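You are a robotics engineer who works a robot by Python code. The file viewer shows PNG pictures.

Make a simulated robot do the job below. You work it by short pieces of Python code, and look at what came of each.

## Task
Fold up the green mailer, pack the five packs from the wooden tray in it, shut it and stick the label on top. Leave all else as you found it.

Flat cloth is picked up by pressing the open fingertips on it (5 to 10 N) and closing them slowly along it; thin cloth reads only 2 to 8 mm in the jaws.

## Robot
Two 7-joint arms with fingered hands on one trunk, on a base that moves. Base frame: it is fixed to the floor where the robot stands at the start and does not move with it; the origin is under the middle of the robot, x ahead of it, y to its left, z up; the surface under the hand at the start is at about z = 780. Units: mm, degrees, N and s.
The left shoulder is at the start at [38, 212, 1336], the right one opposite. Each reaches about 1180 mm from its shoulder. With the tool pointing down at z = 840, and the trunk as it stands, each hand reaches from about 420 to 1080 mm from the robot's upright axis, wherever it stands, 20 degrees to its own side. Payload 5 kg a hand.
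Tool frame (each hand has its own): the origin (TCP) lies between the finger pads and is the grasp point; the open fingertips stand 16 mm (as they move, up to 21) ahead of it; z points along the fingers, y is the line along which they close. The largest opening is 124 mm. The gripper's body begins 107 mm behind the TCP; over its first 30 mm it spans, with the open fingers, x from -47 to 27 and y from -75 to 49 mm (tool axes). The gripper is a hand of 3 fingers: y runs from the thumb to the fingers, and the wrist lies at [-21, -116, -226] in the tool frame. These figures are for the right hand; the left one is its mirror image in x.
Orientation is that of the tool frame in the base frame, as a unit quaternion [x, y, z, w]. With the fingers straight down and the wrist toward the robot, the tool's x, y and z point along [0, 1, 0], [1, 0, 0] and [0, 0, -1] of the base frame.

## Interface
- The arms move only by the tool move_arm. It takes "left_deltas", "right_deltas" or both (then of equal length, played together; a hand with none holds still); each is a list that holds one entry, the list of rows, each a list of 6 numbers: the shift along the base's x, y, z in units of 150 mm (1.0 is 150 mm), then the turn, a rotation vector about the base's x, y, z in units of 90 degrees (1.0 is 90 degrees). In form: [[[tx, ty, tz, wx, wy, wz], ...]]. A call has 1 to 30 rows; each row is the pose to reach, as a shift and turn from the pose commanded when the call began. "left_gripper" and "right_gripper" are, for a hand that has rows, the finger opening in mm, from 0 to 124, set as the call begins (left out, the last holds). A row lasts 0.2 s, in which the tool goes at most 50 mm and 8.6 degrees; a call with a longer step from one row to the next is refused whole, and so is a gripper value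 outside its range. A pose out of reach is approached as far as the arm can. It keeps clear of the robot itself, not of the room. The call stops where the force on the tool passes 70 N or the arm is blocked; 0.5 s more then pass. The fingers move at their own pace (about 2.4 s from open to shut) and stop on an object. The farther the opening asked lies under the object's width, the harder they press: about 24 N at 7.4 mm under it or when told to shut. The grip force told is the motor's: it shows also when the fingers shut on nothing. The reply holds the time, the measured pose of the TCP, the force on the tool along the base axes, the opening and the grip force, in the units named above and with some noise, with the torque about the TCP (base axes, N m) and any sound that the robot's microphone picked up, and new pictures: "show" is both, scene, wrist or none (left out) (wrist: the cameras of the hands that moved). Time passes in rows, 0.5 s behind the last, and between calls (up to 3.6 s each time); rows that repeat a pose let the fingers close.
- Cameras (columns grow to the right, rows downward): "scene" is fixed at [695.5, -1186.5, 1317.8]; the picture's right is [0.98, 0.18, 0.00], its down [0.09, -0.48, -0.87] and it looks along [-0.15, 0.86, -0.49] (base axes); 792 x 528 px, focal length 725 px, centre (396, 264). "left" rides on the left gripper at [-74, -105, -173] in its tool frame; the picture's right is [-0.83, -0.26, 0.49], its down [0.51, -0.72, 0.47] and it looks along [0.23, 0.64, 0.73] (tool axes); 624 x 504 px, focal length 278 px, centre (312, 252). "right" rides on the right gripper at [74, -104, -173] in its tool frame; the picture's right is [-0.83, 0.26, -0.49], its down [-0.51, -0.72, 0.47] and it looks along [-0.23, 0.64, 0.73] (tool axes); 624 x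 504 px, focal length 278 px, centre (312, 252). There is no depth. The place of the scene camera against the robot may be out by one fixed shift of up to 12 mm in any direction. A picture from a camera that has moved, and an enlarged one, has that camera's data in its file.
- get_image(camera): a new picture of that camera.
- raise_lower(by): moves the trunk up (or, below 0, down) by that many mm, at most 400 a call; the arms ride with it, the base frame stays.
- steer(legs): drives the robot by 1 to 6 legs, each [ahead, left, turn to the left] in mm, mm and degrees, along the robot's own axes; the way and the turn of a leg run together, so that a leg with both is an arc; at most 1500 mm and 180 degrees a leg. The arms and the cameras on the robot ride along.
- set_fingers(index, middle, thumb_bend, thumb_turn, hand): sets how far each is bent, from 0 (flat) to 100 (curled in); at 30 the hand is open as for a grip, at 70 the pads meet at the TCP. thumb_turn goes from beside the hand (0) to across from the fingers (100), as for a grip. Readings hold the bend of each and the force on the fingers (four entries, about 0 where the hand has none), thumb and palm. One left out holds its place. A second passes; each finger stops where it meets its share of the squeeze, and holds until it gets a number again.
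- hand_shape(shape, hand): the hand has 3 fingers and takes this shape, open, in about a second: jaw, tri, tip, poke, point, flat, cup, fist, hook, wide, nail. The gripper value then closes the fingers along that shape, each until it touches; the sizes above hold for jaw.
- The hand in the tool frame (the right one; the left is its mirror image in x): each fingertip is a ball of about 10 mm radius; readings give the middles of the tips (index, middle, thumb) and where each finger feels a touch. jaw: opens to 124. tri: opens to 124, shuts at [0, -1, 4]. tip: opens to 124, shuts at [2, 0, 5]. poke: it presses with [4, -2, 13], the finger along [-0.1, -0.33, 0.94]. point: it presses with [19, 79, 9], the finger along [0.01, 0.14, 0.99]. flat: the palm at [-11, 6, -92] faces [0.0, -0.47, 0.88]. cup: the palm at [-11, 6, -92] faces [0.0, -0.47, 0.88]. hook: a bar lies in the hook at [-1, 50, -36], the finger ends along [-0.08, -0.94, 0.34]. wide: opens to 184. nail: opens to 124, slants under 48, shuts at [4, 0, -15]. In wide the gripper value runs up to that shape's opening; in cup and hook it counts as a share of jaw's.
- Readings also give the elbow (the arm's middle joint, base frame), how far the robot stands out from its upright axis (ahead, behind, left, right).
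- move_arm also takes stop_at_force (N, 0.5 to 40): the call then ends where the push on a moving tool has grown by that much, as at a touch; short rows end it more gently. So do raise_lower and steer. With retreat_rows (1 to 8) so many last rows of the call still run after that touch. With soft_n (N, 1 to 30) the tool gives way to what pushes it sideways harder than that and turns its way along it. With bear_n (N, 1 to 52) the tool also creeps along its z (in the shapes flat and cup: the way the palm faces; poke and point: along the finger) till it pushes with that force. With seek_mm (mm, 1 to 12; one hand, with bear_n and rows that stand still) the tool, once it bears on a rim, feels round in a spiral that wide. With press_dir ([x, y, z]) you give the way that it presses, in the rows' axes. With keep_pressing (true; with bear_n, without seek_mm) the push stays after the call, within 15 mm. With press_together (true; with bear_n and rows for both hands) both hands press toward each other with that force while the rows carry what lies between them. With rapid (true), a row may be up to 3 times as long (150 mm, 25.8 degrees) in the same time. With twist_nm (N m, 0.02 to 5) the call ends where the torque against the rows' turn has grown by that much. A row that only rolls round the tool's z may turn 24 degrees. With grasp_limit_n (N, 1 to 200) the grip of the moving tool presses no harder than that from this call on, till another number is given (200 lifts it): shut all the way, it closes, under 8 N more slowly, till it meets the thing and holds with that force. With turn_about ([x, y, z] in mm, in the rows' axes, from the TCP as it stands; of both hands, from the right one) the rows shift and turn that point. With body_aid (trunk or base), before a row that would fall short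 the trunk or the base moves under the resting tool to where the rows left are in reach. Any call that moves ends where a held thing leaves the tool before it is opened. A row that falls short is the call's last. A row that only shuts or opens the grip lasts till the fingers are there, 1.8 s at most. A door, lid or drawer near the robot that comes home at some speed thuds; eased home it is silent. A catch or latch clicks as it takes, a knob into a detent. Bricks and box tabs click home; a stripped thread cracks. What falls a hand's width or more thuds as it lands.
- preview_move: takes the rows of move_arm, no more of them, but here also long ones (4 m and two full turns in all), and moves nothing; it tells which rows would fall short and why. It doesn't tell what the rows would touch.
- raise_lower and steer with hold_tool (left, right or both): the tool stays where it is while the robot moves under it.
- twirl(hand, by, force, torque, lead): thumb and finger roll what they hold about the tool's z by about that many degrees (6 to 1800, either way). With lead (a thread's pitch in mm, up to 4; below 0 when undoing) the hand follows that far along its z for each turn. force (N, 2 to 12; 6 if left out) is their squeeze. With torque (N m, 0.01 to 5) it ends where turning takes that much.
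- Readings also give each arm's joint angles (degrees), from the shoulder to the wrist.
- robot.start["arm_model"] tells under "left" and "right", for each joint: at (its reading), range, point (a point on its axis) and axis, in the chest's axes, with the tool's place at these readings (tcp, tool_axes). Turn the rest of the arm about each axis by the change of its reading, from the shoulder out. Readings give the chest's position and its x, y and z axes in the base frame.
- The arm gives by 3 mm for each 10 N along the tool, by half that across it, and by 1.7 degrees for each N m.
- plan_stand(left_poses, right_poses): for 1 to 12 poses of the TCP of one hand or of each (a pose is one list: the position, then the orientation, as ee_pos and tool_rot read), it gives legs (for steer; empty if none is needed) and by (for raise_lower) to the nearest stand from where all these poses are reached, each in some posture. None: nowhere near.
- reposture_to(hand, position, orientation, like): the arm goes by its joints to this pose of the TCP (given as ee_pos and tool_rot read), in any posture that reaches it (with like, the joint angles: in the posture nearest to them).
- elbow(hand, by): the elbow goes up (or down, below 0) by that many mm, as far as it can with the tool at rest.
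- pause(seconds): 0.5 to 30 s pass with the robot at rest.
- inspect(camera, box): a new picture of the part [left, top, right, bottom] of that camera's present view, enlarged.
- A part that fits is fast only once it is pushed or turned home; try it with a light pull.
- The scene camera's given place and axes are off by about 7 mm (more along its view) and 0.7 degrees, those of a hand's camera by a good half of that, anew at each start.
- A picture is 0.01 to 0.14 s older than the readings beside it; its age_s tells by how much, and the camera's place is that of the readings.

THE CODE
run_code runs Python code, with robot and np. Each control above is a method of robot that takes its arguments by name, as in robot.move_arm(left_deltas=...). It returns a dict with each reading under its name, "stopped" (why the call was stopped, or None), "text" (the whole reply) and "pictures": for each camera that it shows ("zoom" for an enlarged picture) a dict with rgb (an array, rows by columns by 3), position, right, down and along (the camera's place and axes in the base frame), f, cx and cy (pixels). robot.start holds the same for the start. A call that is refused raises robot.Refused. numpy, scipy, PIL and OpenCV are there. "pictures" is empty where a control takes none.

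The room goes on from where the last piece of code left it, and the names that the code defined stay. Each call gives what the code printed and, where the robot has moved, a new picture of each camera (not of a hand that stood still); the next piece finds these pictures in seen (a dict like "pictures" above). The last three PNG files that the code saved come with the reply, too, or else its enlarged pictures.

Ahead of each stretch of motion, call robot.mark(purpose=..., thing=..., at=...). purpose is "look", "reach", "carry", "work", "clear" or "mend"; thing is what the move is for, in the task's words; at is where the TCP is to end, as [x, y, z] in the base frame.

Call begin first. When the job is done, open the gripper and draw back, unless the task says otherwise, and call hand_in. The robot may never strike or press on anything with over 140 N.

Request:
begin()

```text
The code runs in /workdir/runs/start0.
time_s: 0.0
left_ee_pos: [733.1, 369.3, 922.2]
left_tool_rot: [0.707, 0.707, 0.0, 0.0]
left_force: [0.2, 0.3, 0.1]
left_wrist_torque: [0.0, -0.01, 0.04]
left_finger_gap: 123.6
left_finger_force: 0.0
left_shape: jaw
left_bend: [30.0, 30.0, 30.0, 97.0]
left_finger forces: [0.1, 0.0, 0.1, 0.0, 0.0, 0.1]
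left_fingertips: [[-8.8, 70.8, 4.5], [15.7, 70.4, 5.5], [0.0, -71.6, 1.4]]
left_joint angles: [36.9, 23.1, 2.0, 102.0, 22.7, -85.6, 2.9]
left_elbow: [230.8, 398.9, 938.8]
right_ee_pos: [699.2, -130.1, 905.7]
right_tool_rot: [0.707, 0.707, 0.0, -0.001]
right_force: [-0.1, -0.6, 0.3]
right_wrist_torque: [0.02, -0.03, -0.01]
right_finger_gap: 123.5
right_finger_force: 0.0
right_shape: jaw
right_bend: [30.0, 30.0, 30.0, 97.0]
right_finger forces: [0.2, 0.0, 0.0, 0.0, 0.0, 0.0]
right_fingertips: [[8.4, 71.0, 4.2], [-16.4, 71.7, 4.7], [-0.6, -72.4, 2.2]]
right_joint angles: [36.7, 13.4, -18.5, 110.3, 6.9, -90.3, 21.7]
right_elbow: [234.5, -313.1, 909.7]
trunk travel left (down, up): [-520.0, 43.0]
robot x, y, heading: [-1.4, -1.3, 0.2]
stands out: [829.0, 260.0, 477.0, 389.0]
chest position: [18.7, 1.0, 1340.8]
chest axes: [[0.9604, 0.0, -0.2786], [0.0, 1.0, 0.0], [0.2786, 0.0, 0.9604]]
at 0 s; pictures: scene, right, left
```

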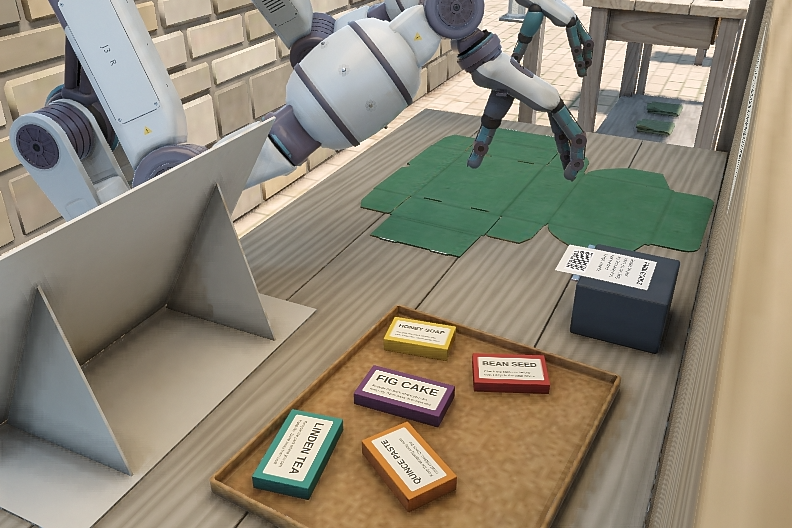

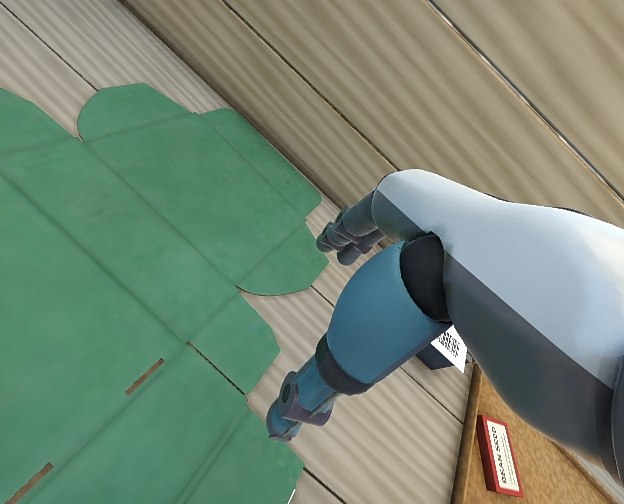

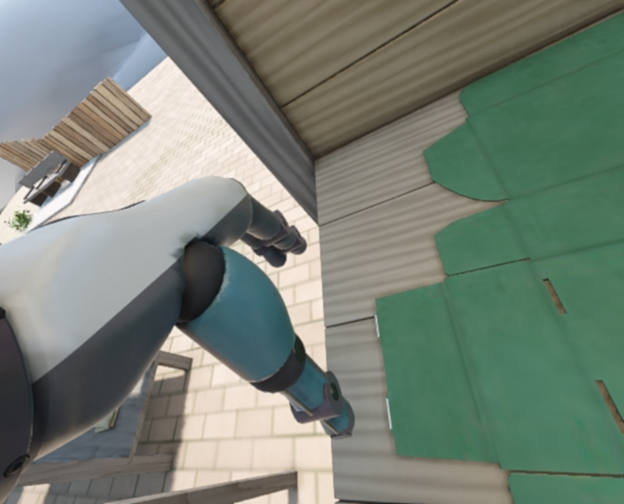

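```python
import numpy as np, cv2, json
from PIL import Image
print(robot.start.keys())
P=robot.start['pictures']
for k,v in P.items():
    print(k,{a:(np.round(b,4).tolist() if a!='rgb' else b.shape) for a,b in v.items() if not isinstance(b,str)})
print(robot.start['arm_model'])
z=robot.inspect(camera='scene',box=[340,110,740,290])
print(z['text'])
z1=z['pictures']['zoom']
print({a:(b if a!='rgb' else b.shape) for a,b in z1.items()})
```

```text
dict_keys(['stopped', 'text', 'time_s', 'left_ee_pos', 'left_tool_rot', 'left_force', 'left_wrist_torque', 'left_finger_gap', 'left_finger_force', 'left_shape', 'left_bend', 'left_finger forces', 'left_fingertips', 'left_joint angles', 'left_elbow', 'right_ee_pos', 'right_tool_rot', 'right_force', 'right_wrist_torque', 'right_finger_gap', 'right_finger_force', 'right_shape', 'right_bend', 'right_finger forces', 'right_fingertips', 'right_joint angles', 'right_elbow', 'trunk travel left (down, up)', 'robot x, y, heading', 'stands out', 'chest position', 'chest axes', 'pictures', 'arm_model'])
scene {'position': [695.5, -1186.5, 1317.8], 'right': [0.9844, 0.176, 0.0], 'down': [0.0862, -0.4821, -0.8719], 'along': [-0.1535, 0.8583, -0.4897], 'f': 725.3, 'cx': 396.0, 'cy': 264.0, 'age_s': 0.08, 'rgb': (528, 792, 3)}
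right {'position': [594.1, -57.3, 1078.9], 'right': [0.2628, -0.8299, 0.4922], 'down': [-0.7227, -0.5073, -0.4695], 'along': [0.6393, -0.2323, -0.7331], 'f': 277.9, 'cx': 312.0, 'cy': 252.0, 'age_s': 0.095, 'rgb': (504, 624, 3)}
left {'position': [628.1, 296.0, 1094.5], 'right': [-0.2616, -0.8306, -0.4915], 'down': [-0.722, 0.5064, -0.4715], 'along': [0.6406, 0.2315, -0.7321], 'f': 277.9, 'cx': 312.0, 'cy': 252.0, 'age_s': 0.078, 'rgb': (504, 624, 3)}
{'left': {'at': [36.95, 23.06, 1.97, 102.03, 22.75, -85.63, 2.92], 'range': [[-66.0, 170.0], [-23.0, 147.0], [-147.0, 147.0], [2.0, 144.0], [-164.0, 164.0], [-115.0, 115.0], [-172.0, 172.0]], 'point': [[20.0, 127.9, 0.0], [20.0, 211.7, 0.0], [99.4, 267.9, -105.5], [313.0, 400.2, -329.8], [431.3, 407.0, -244.9], [628.9, 391.8, -19.3], [672.9, 391.8, -52.3]], 'axis': [[0.0, -1.0, 0.0], [0.7992, 0.0, 0.6011], [-0.5531, -0.3916, 0.7353], [0.2627, -0.9196, -0.2922], [-0.658, 0.0508, -0.7513], [-0.0306, -0.9987, -0.0407], [-0.8004, 0.0001, 0.5995]], 'slides': [False, False, False, False, False, False, False], 'tcp': [802.9, 370.4, -203.7], 'tool_axes': [[0.0, 1.0, -0.0002], [0.9605, 0.0, 0.2784], [0.2784, -0.0002, -0.9605]]}, 'right': {'at': [36.73, 13.36, -18.53, 110.29, 6.9, -90.35, 21.74], 'range': [[-66.0, 170.0], [-23.0, 147.0], [-147.0, 147.0], [2.0, 144.0], [-164.0, 164.0], [-115.0, 115.0], [-172.0, 172.0]], 'point': [[20.0, -128.0, 0.0], [20.0, -211.7, 0.0], [103.5, -244.9, -111.9], [327.2, -311.2, -354.8], [434.9, -262.8, -269.2], [600.7, -151.7, -44.9], [644.7, -151.7, -77.8]], 'axis': [[0.0, -1.0, 0.0], [-0.8015, 0.0, -0.5981], [0.5819, -0.2311, -0.7798], [0.1236, -0.9225, 0.3657], [0.5522, 0.3702, 0.747], [0.2218, -0.929, 0.2963], [0.8003, -0.0002, -0.5997]], 'slides': [False, False, False, False, False, False, False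], 'tcp': [774.7, -130.4, -229.2], 'tool_axes': [[0.0003, 1.0, 0.0001], [0.9605, -0.0003, 0.2782], [0.2782, 0.0, -0.9605]]}}
1.98 times; it has an f, cx and cy of its own
{'position': array([  695.5, -1186.5,  1317.8]), 'right': array([0.9844, 0.176 , 0.    ]), 'down': array([ 0.0862, -0.4821, -0.8719]), 'along': array([-0.1535,  0.8583, -0.4897]), 'f': 1436.2, 'cx': 110.9, 'cy': 390.7, 'age_s': 0.08, 'rgb': (528, 792, 3)}
at 0 s; pictures: 002_zoom.png
```

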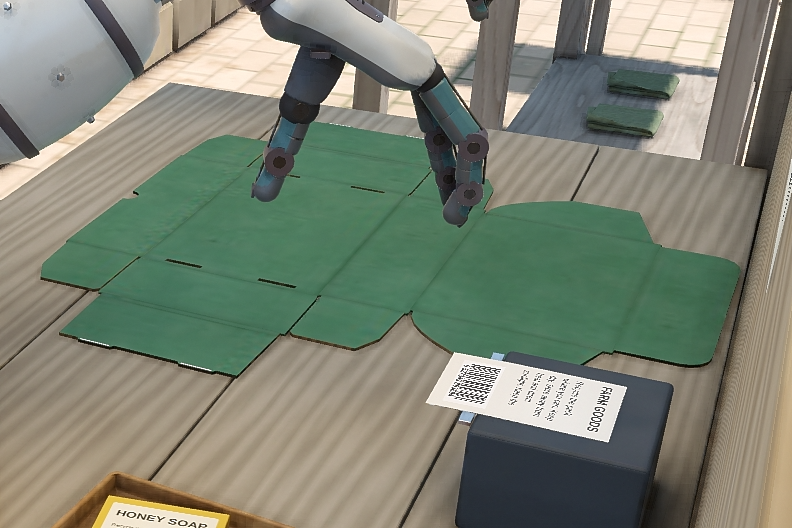

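```python
def cam(p): 
    return np.array(p['position'],float),np.array([p['right'],p['down'],p['along']],float),p['f'],p['cx'],p['cy']
def ray(p,u,v):
    o,R,f,cx,cy=cam(p); d=R.T@np.array([(u-cx)/f,(v-cy)/f,1.]); return o,d/np.linalg.norm(d)
def bp(p,u,v,z):
    o,d=ray(p,u,v); return o+d*(z-o[2])/d[2]
def proj(p,X):
    o,R,f,cx,cy=cam(p); q=(np.asarray(X,float)-o)@R.T
    return np.stack([cx+f*q[...,0]/q[...,2],cy+f*q[...,1]/q[...,2]],-1)
def tri(obs):
    A=np.zeros((3,3));b=np.zeros(3)
    for p,u,v in obs:
        o,d=ray(p,u,v);M=np.eye(3)-np.outer(d,d);A+=M;b+=M@o
    X=np.linalg.solve(A,b)
    return X,[np.round(proj(p,X)-[u,v],1).tolist() for p,u,v in obs]
def rect(p,x0,x1,y0,y1,z,s=1.5,grid=50,name=None):
    # up = +x ; left = +y
    H=int((x1-x0)*s);W=int((y1-y0)*s)
    xs=x1-(np.arange(H)+.5)/s; ys=y1-(np.arange(W)+.5)/s
    X=np.stack([np.repeat(xs[:,None],W,1),np.repeat(ys[None],H,0),np.full((H,W),float(z))],-1)
    uv=proj(p,X).astype(np.float32)
    im=cv2.remap(np.ascontiguousarray(p['rgb']),uv[...,0]-.5,uv[...,1]-.5,cv2.INTER_CUBIC)
    if grid:
        ov=im.copy()
        for x in range(int(np.ceil(x0/grid)*grid),int(x1),grid):
            r=int((x1-x)*s);cv2.line(ov,(0,r),(W,r),(255,255,0),1);cv2.putText(im,str(x),(2,r-2),0,.4,(255,0,0),1);cv2.putText(ov,str(x),(2,r-2),0,.4,(255,0,0),1)
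        for y in range(int(np.ceil(y0/grid)*grid),int(y1),grid):
            c=int((y1-y)*s);cv2.line(ov,(c,0),(c,H),(255,255,0),1);cv2.putText(im,str(y),(c+2,12),0,.4,(255,0,0),1);cv2.putText(ov,str(y),(c+2,12),0,.4,(255,0,0),1)
        im=cv2.addWeighted(im,.75,ov,.25,0)
    if name: Image.fromarray(im).save(name)
    return im
a=rect(P['scene'],400,1000,-250,400,780,1.5,name='a.png')
a=rect(P['right'],400,1000,-250,400,780,1.5,name='b.png')
a=rect(P['left'],400,1000,-250,400,780,1.5,name='c.png')
```

```text
at 0 s; pictures: a.png, b.png, c.png
```

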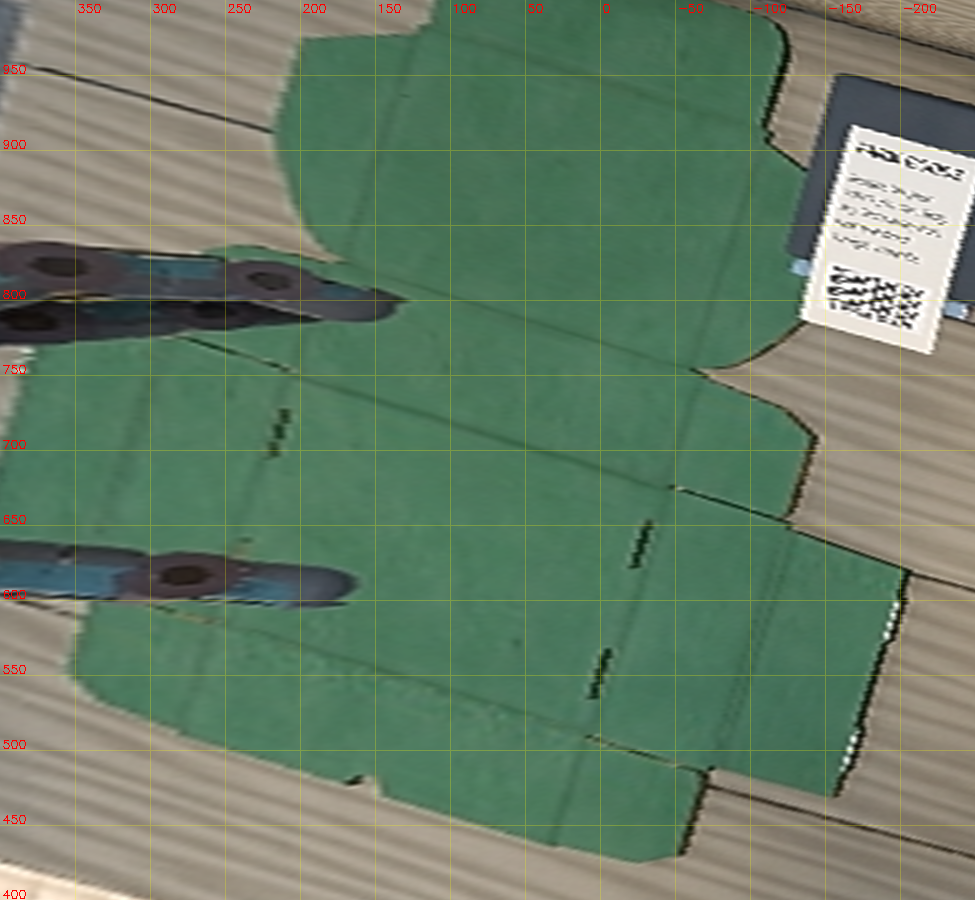

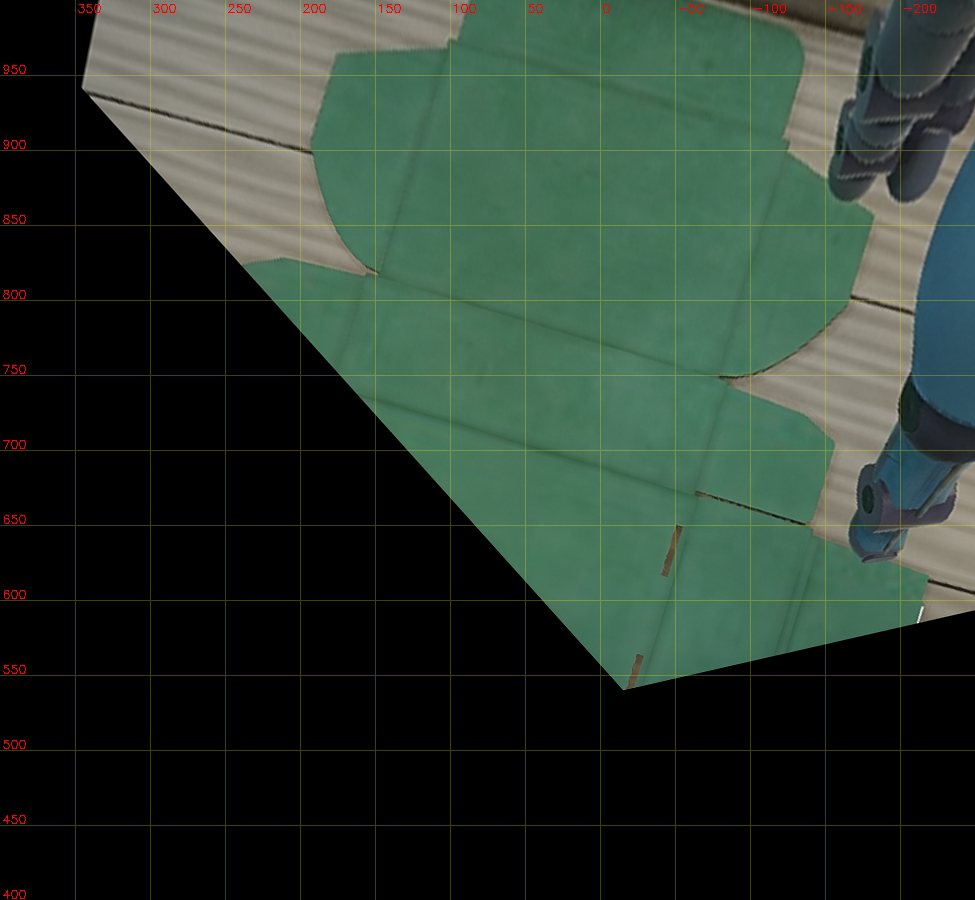

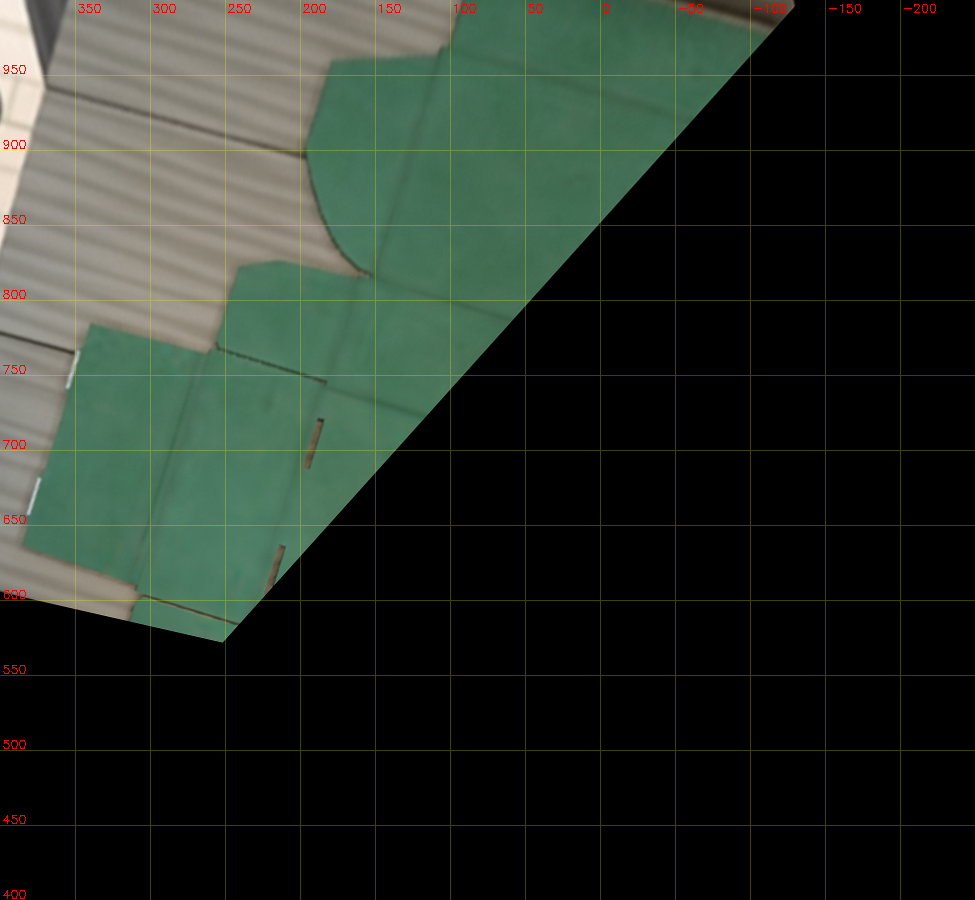

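```python
Z={}
def zoom(c,box,name=None):
    z=robot.inspect(camera=c,box=box)['pictures']['zoom']
    if name: Image.fromarray(z['rgb']).save(name); Z[name]=z
    return z
zoom('scene',[350,170,530,290],'a.png');Z['s1']=Z['a.png']
zoom('scene',[350,110,530,230],'b.png');Z['s2']=Z['b.png']
zoom('scene',[540,150,730,277],'c.png');Z['s3']=Z['c.png']
```

```text
at 0 s; pictures: a.png, b.png, c.png
```

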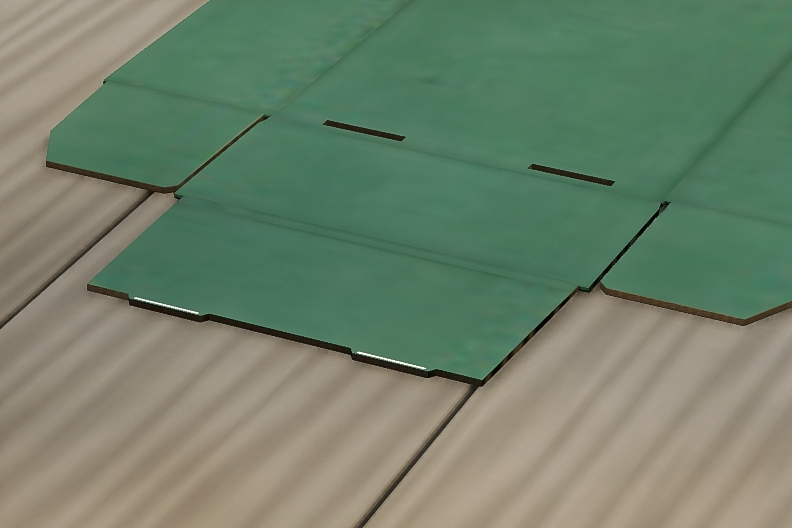

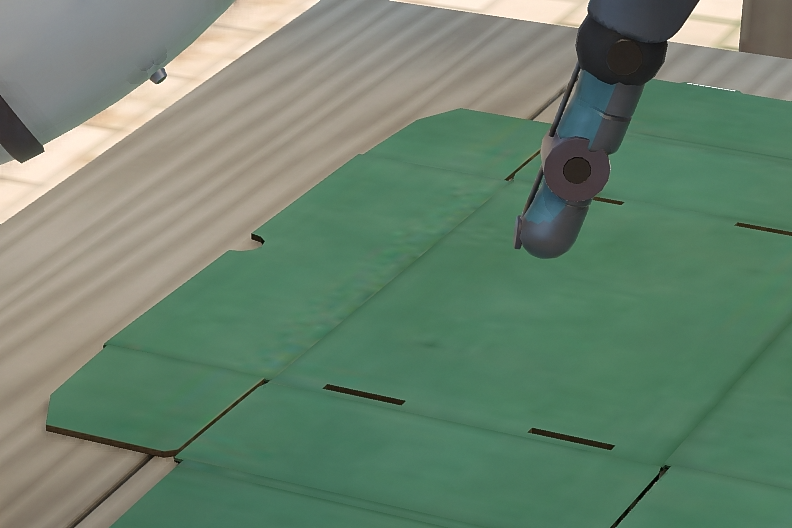

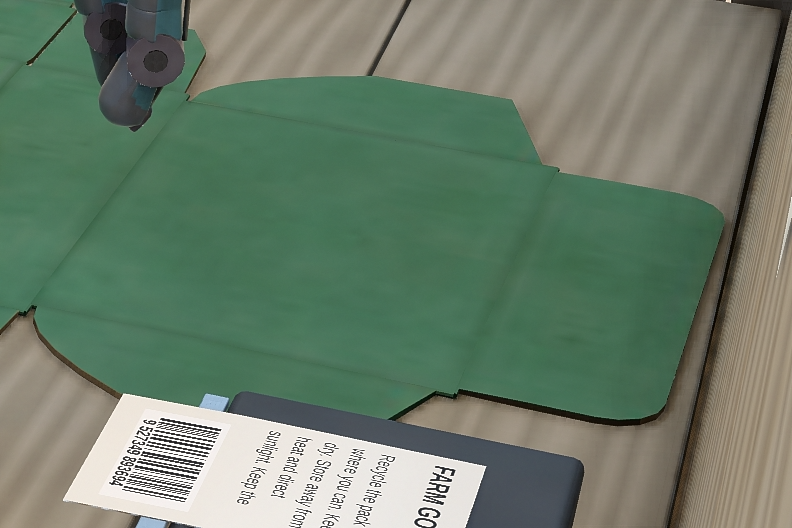

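```python
zoom('left',[364,250,624,504],'a.png');Z['l1']=Z['a.png']
zoom('right',[0,250,320,504],'b.png');Z['r1']=Z['b.png']
zoom('scene',[530,230,710,360],'c.png');Z['s4']=Z['c.png']
```

```text
at 0 s; pictures: a.png, b.png, c.png
```

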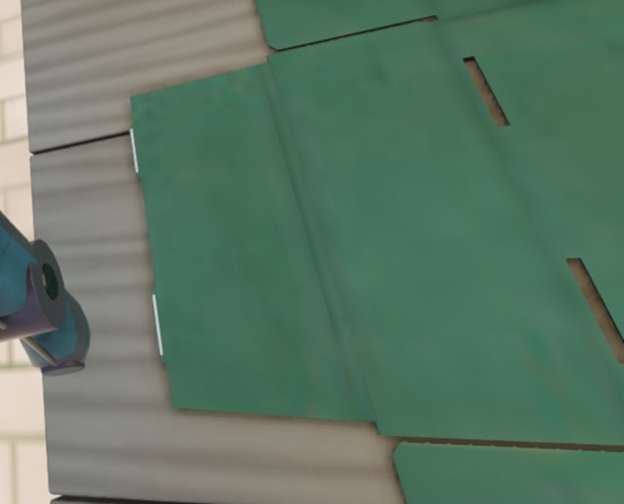

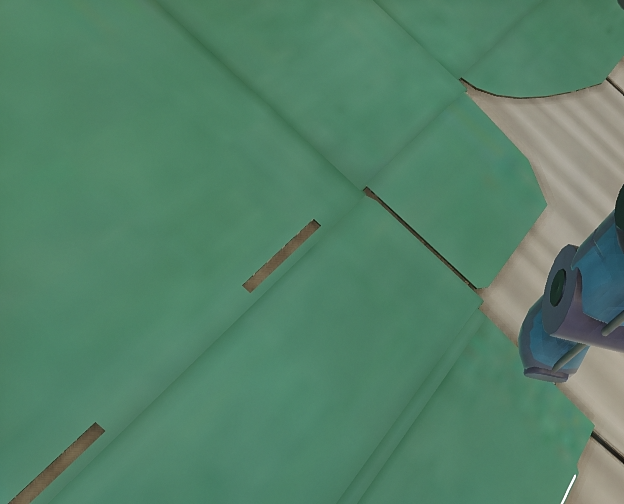

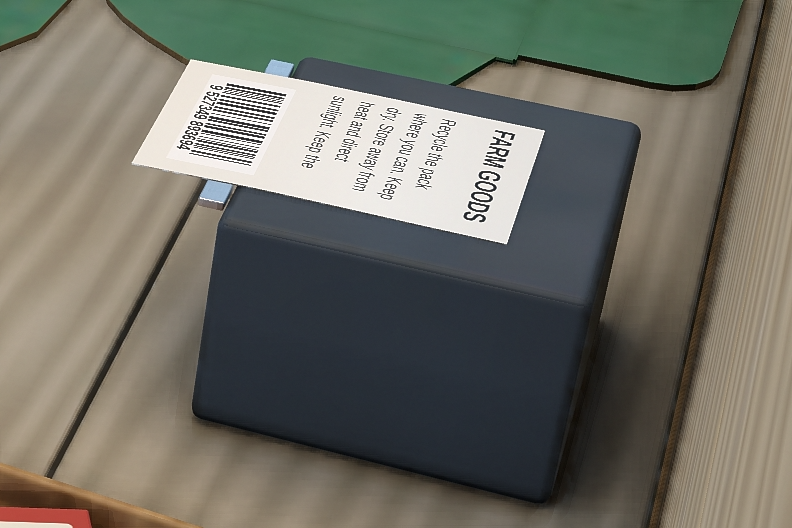

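```python
zoom('scene',[240,290,600,528],'a.png');Z['s5']=Z['a.png']
zoom('right',[400,300,624,504],'b.png');Z['r2']=Z['b.png']
zoom('right',[40,50,360,310],'c.png');Z['r3']=Z['c.png']
```

```text
at 0 s; pictures: a.png, b.png, c.png
```

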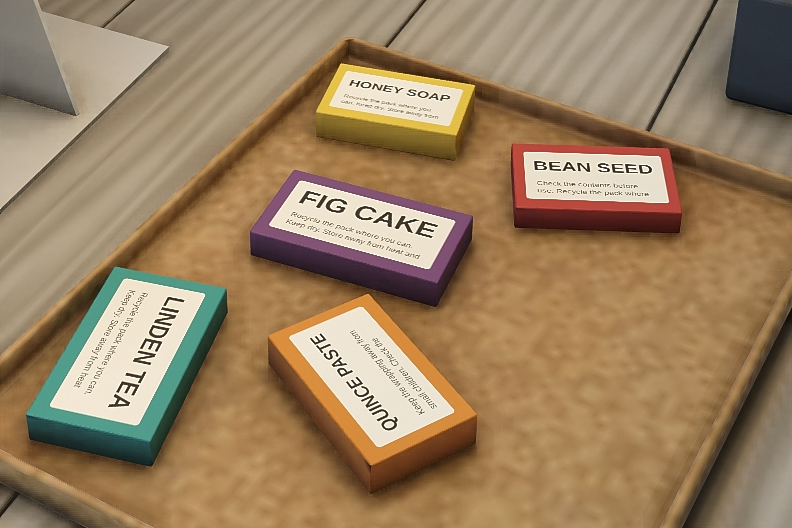

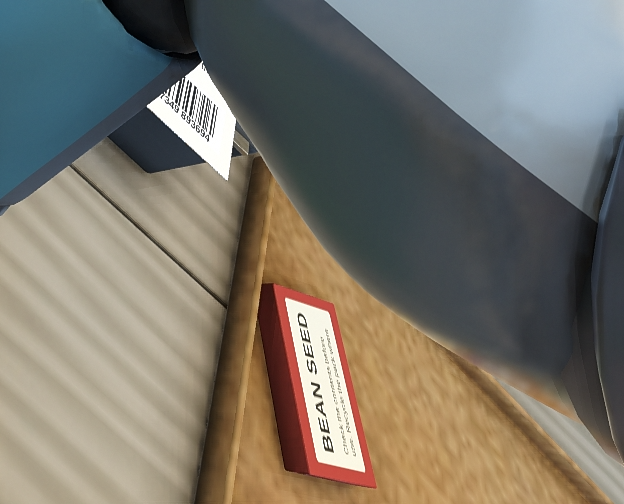

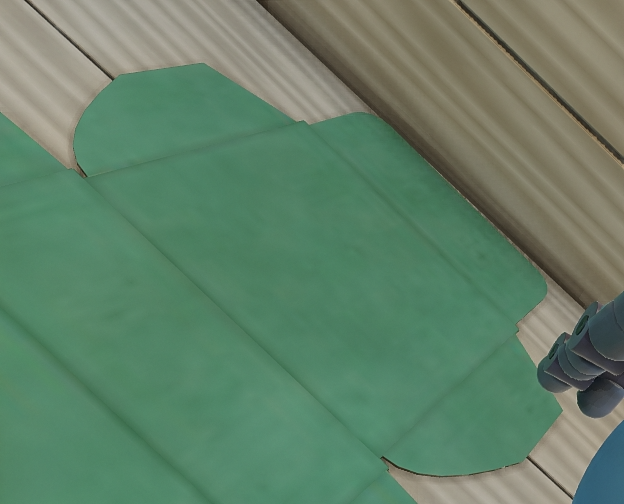

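```python
import time
t=time.time()
zoom('scene',[350,160,482,248],'a.png');Z['s6']=Z['a.png']
zoom('scene',[430,180,562,268],'b.png');Z['s7']=Z['b.png']
zoom('scene',[600,165,732,253],'c.png');Z['s8']=Z['c.png']
print(time.time()-t)
```

```text
5.333376169204712
at 0 s; pictures: a.png, b.png, c.png
```

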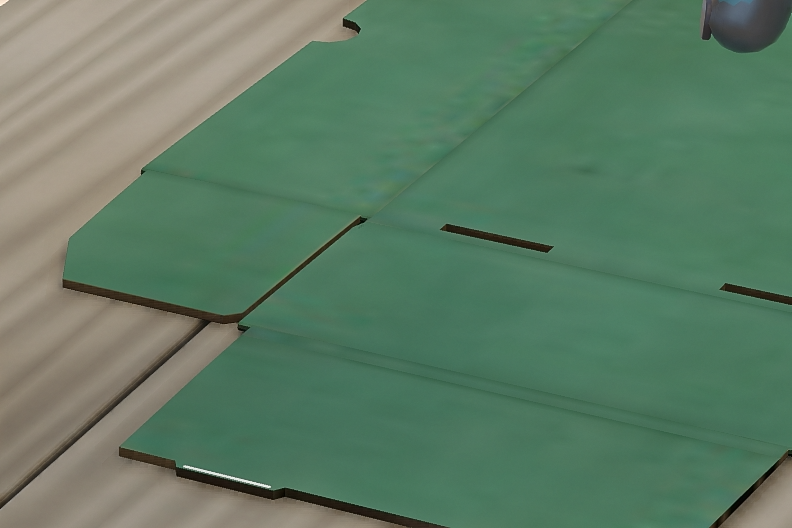

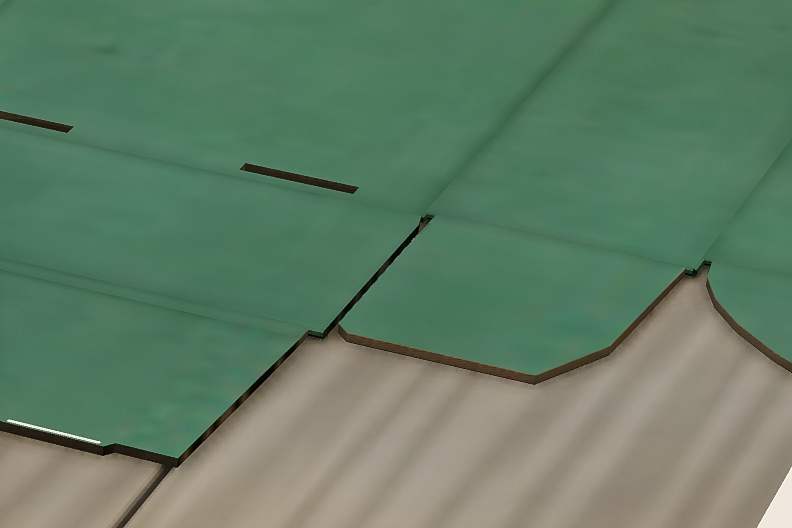

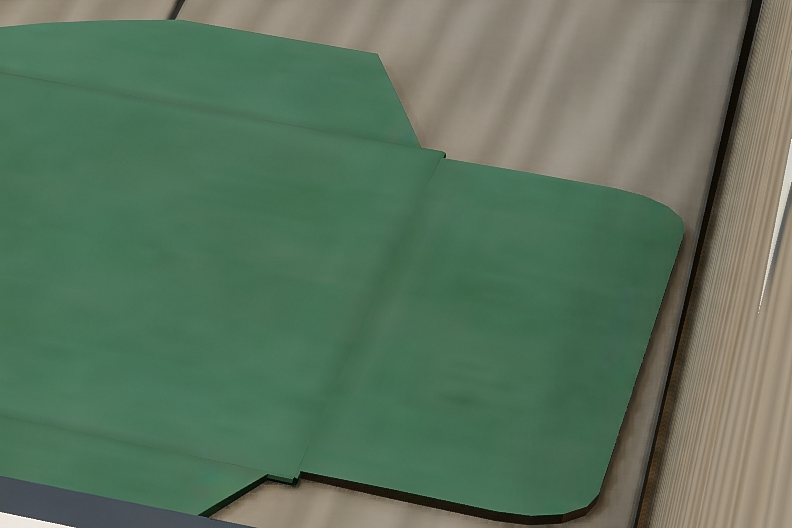

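```python
def mosaic(c,box,k=3):
    W,H=(792,528) if c=='scene' else (624,504)
    base=robot.get_image(camera=c)['pictures'][c]
    tw,th=W//k,H//k
    l,t,r,b=box
    out=np.zeros(((b-t)*k,(r-l)*k,3),np.uint8)
    for y in range(t,b,th):
        for x in range(l,r,tw):
            xx=min(x,W-tw);yy=min(y,H-th)
            z=robot.inspect(camera=c,box=[xx,yy,xx+tw,yy+th])['pictures']['zoom']
            s=z['f']/base['f']
            # map
            M=np.array([[k/s,0,(base['cx']-l)*k-z['cx']*k/s],[0,k/s,(base['cy']-t)*k-z['cy']*k/s]])
            w=cv2.warpAffine(z['rgb'],M,(out.shape[1],out.shape[0]))
            m=cv2.warpAffine(np.ones(z['rgb'].shape[:2],np.uint8),M,(out.shape[1],out.shape[0]),flags=cv2.INTER_NEAREST)>0
            out[m]=w[m]
    p=dict(base);p['rgb']=out;p['f']=base['f']*k;p['cx']=(base['cx']-l)*k;p['cy']=(base['cy']-t)*k
    return p
ML=mosaic('left',[312,0,624,504],4)
MR=mosaic('right',[0,0,468,504],4)
MS=mosaic('scene',[340,110,736,286],6)
th=np.radians(-16)
def rectb(p,org,th,u0,u1,v0,v1,z,s=1.5,grid=50,name=None):
    U=np.array([np.cos(th),np.sin(th),0]);V=np.array([-np.sin(th),np.cos(th),0])
    q=dict(p);R=np.array([U,V,[0,0,1]])
    q['position']=R@(np.array(p['position'])-[org[0],org[1],0])
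    for a in('right','down','along'): q[a]=R@np.array(p[a])
    return rect(q,u0,u1,v0,v1,z,s,grid,name)
for p,n in((ML,'a.png'),(MR,'b.png'),(MS,'c.png')):
    rectb(p,[625,85],th,-200,440,-330,330,783,1.6,name=n)
```

```text
at 0 s; pictures: a.png, b.png, c.png
```

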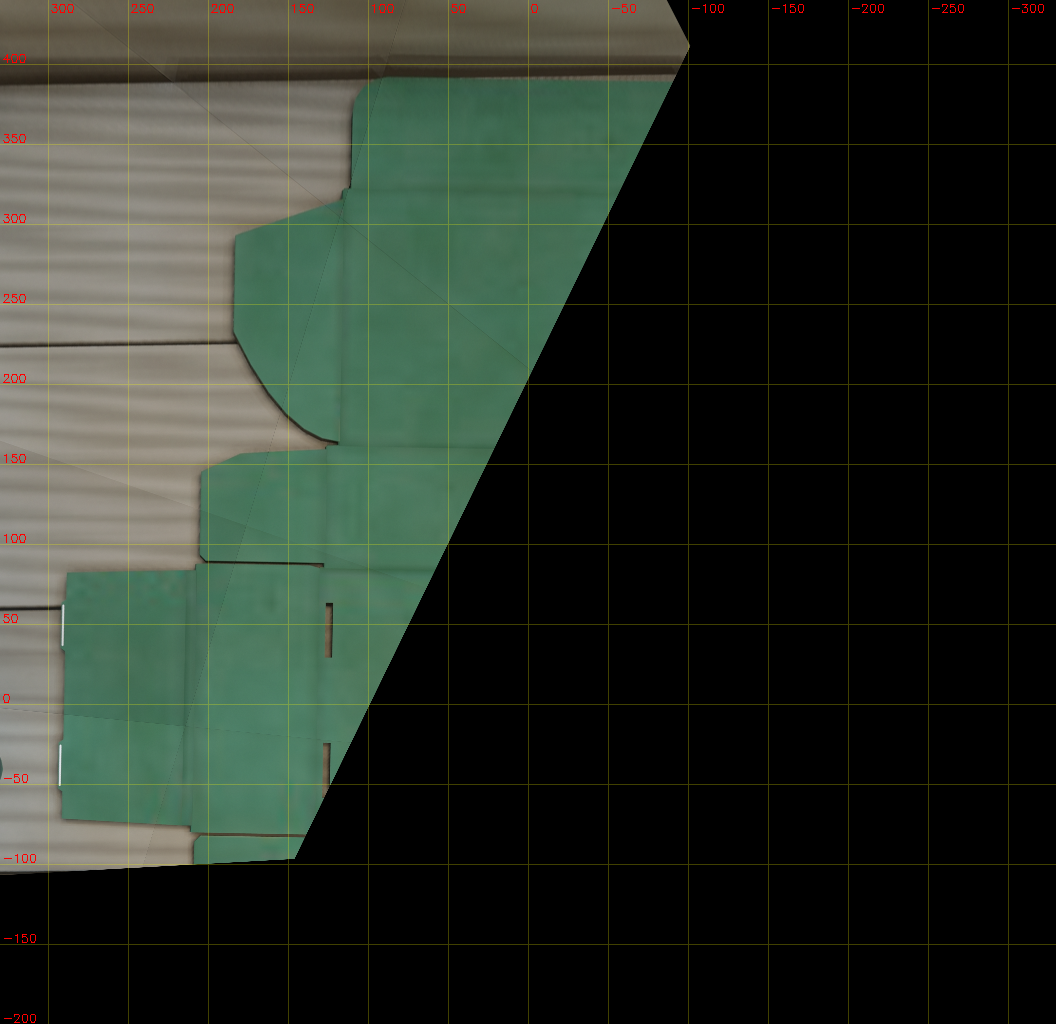

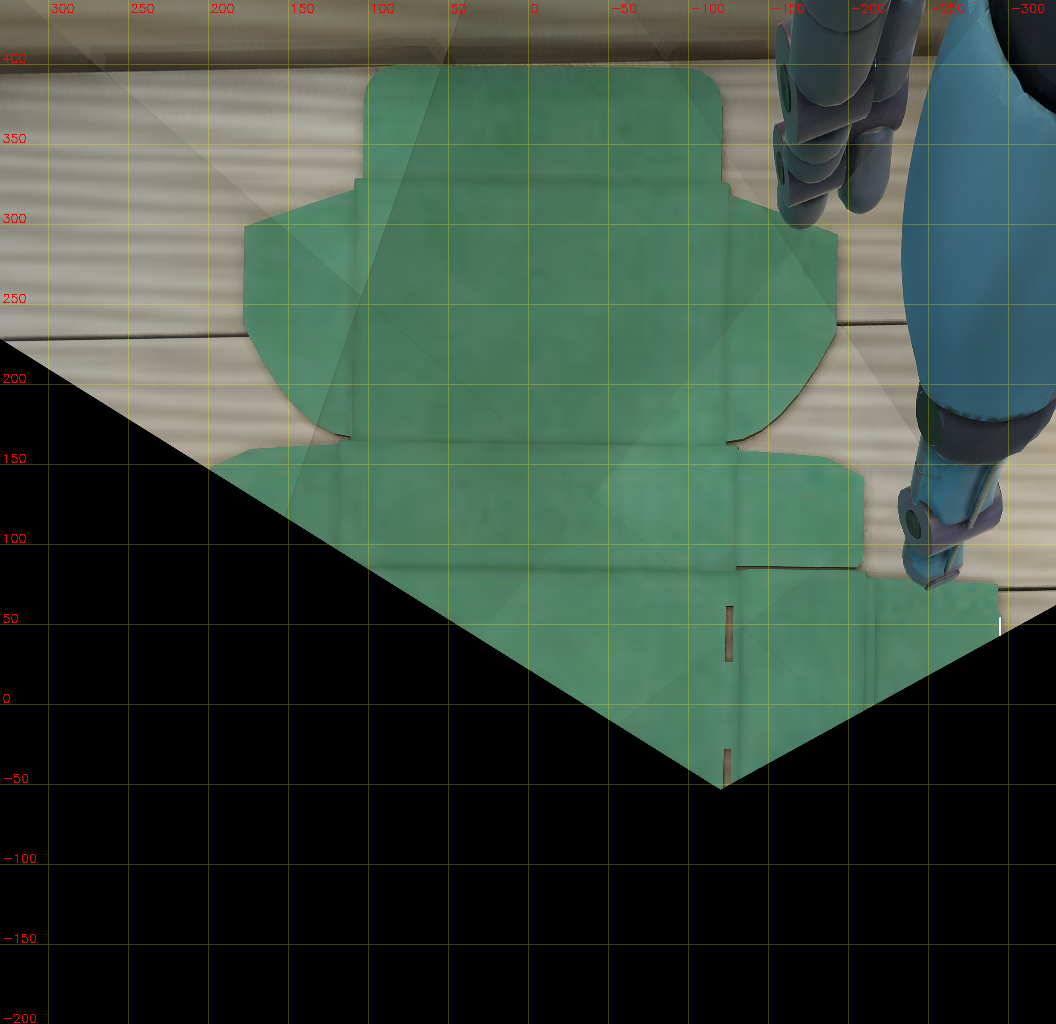

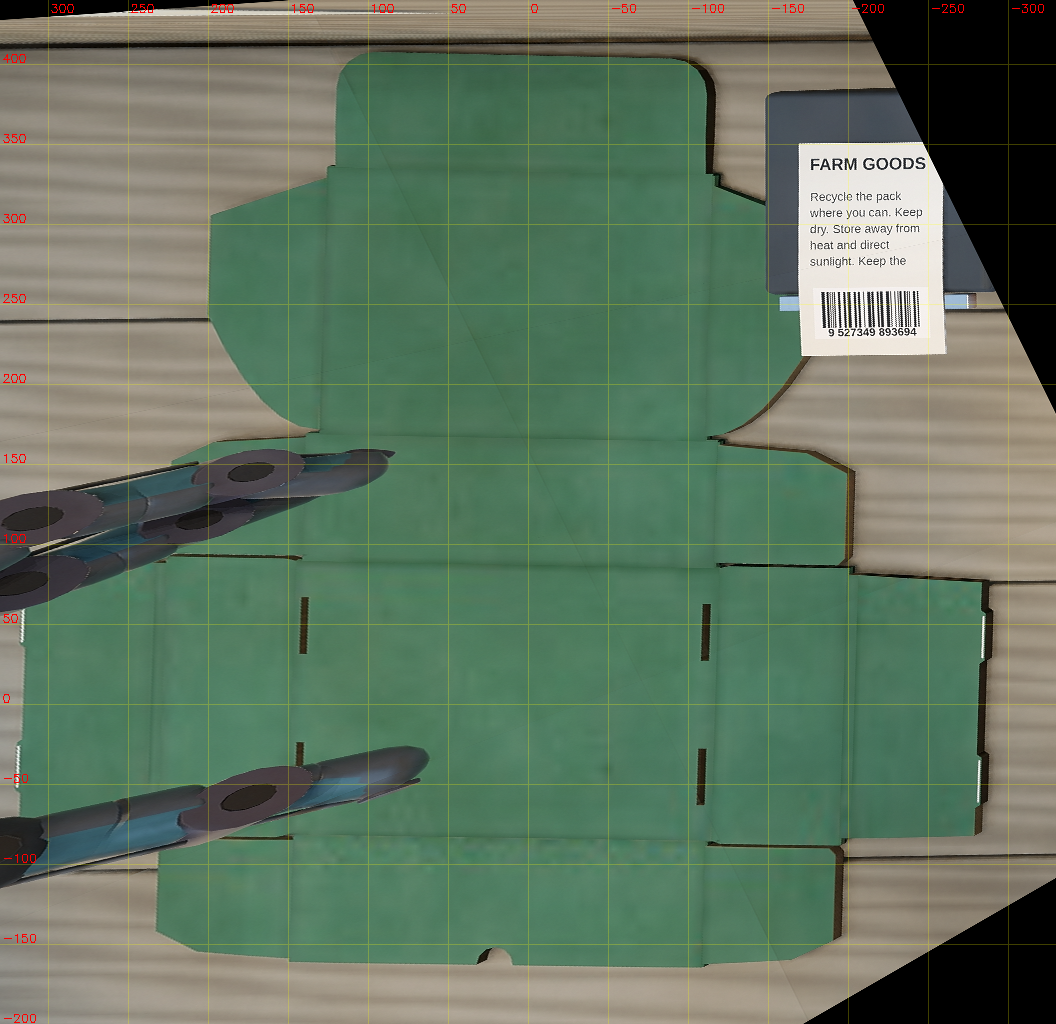

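```python
zoom('scene',[390,0,690,200],'a.png');Z['h1']=Z['a.png']
zoom('scene',[460,97,592,185],'b.png');Z['h2']=Z['b.png']
zoom('right',[230,150,464,460],'c.png');Z['h3']=Z['c.png']
```

```text
at 0 s; pictures: a.png, b.png, c.png
```

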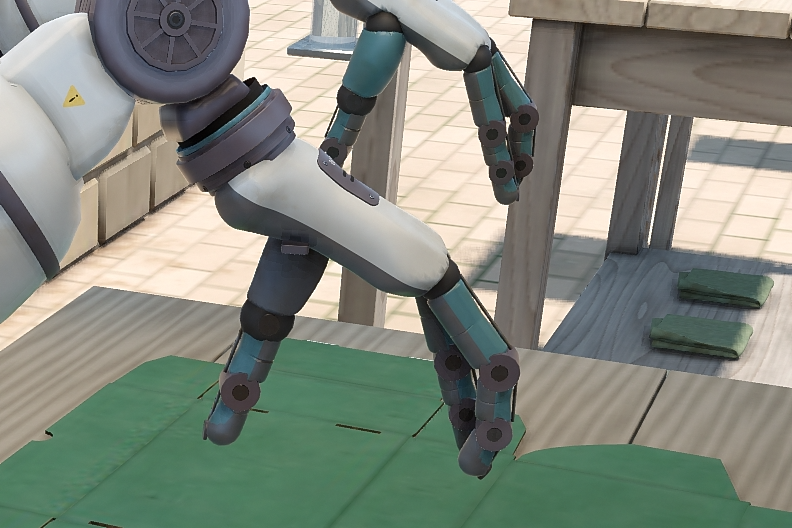

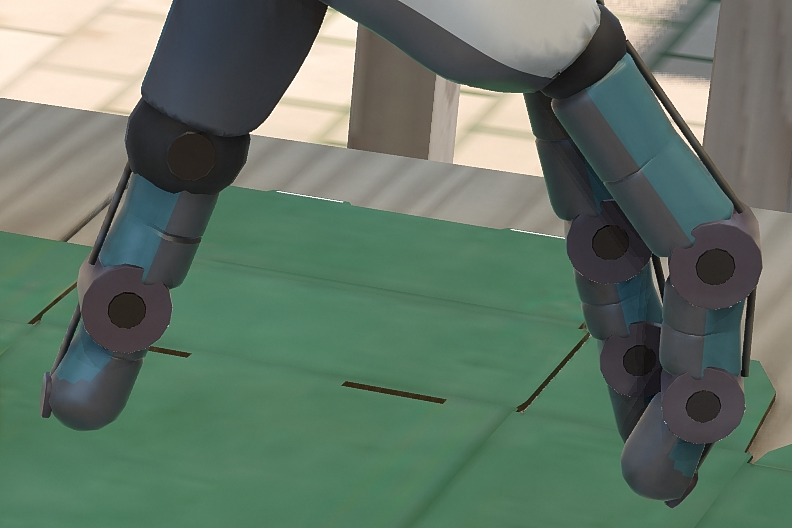

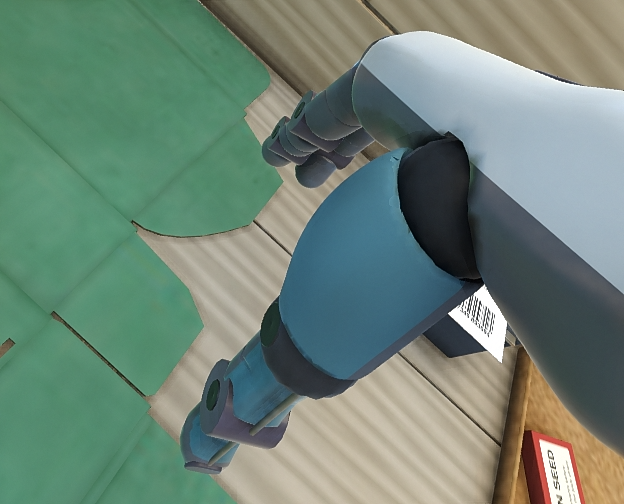

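```python
from scipy.spatial.transform import Rotation as Rot
S=robot.pause.__doc__
st=robot.start
def TR(r,h): return np.array(r[h+'_ee_pos'],float),Rot.from_quat(r[h+'_tool_rot']).as_matrix()
def tips(r,h):
    p,R=TR(r,h); return p+np.array(r[h+'_fingertips'])@R.T
def drawtips(z,T,im=None,rad=10):
    im=z['rgb'].copy() if im is None else im
    o,R,f,cx,cy=cam(z)
    for t in T:
        d=t-o;L=np.linalg.norm(d);d/=L
        a=np.cross(d,[0,0,1]);a/=np.linalg.norm(a);b=np.cross(d,a)
        pts=[t+rad*(np.cos(k)*a+np.sin(k)*b) for k in np.linspace(0,2*np.pi,40)]
        uv=proj(z,np.array(pts))
        for q in uv: cv2.circle(im,(int(q[0]),int(q[1])),1,(255,255,0),-1)
        q=proj(z,t);cv2.circle(im,(int(q[0]),int(q[1])),2,(255,0,0),-1)
    return im
ims=[]
for c,boxes in(('right',([300,205,404,289],[235,375,339,459])),('left',([225,200,329,284],[290,370,394,454]))):
    row=[]
    for b in boxes:
        z=zoom(c,b);Z[c+str(b[1])]=z;row.append(drawtips(z,tips(st,c)))
    ims.append(np.hstack(row))
Image.fromarray(np.vstack(ims)).save('a.png')
z=zoom('scene',[500,0,632,88]);Z['h4']=z
Image.fromarray(np.vstack([drawtips(Z['h2'],tips(st,'right')),drawtips(z,tips(st,'left'))])).save('b.png')
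for h in('right','left'): print(np.round(tips(st,h),1))
```

```text
[[ 770.2 -121.7  901.4]
 [ 770.9 -146.5  900.9]
 [ 626.8 -130.7  903.6]]
[[803.9 360.5 917.7]
 [803.5 385.  916.7]
 [661.5 369.3 920.8]]
at 0 s; pictures: a.png, b.png
```

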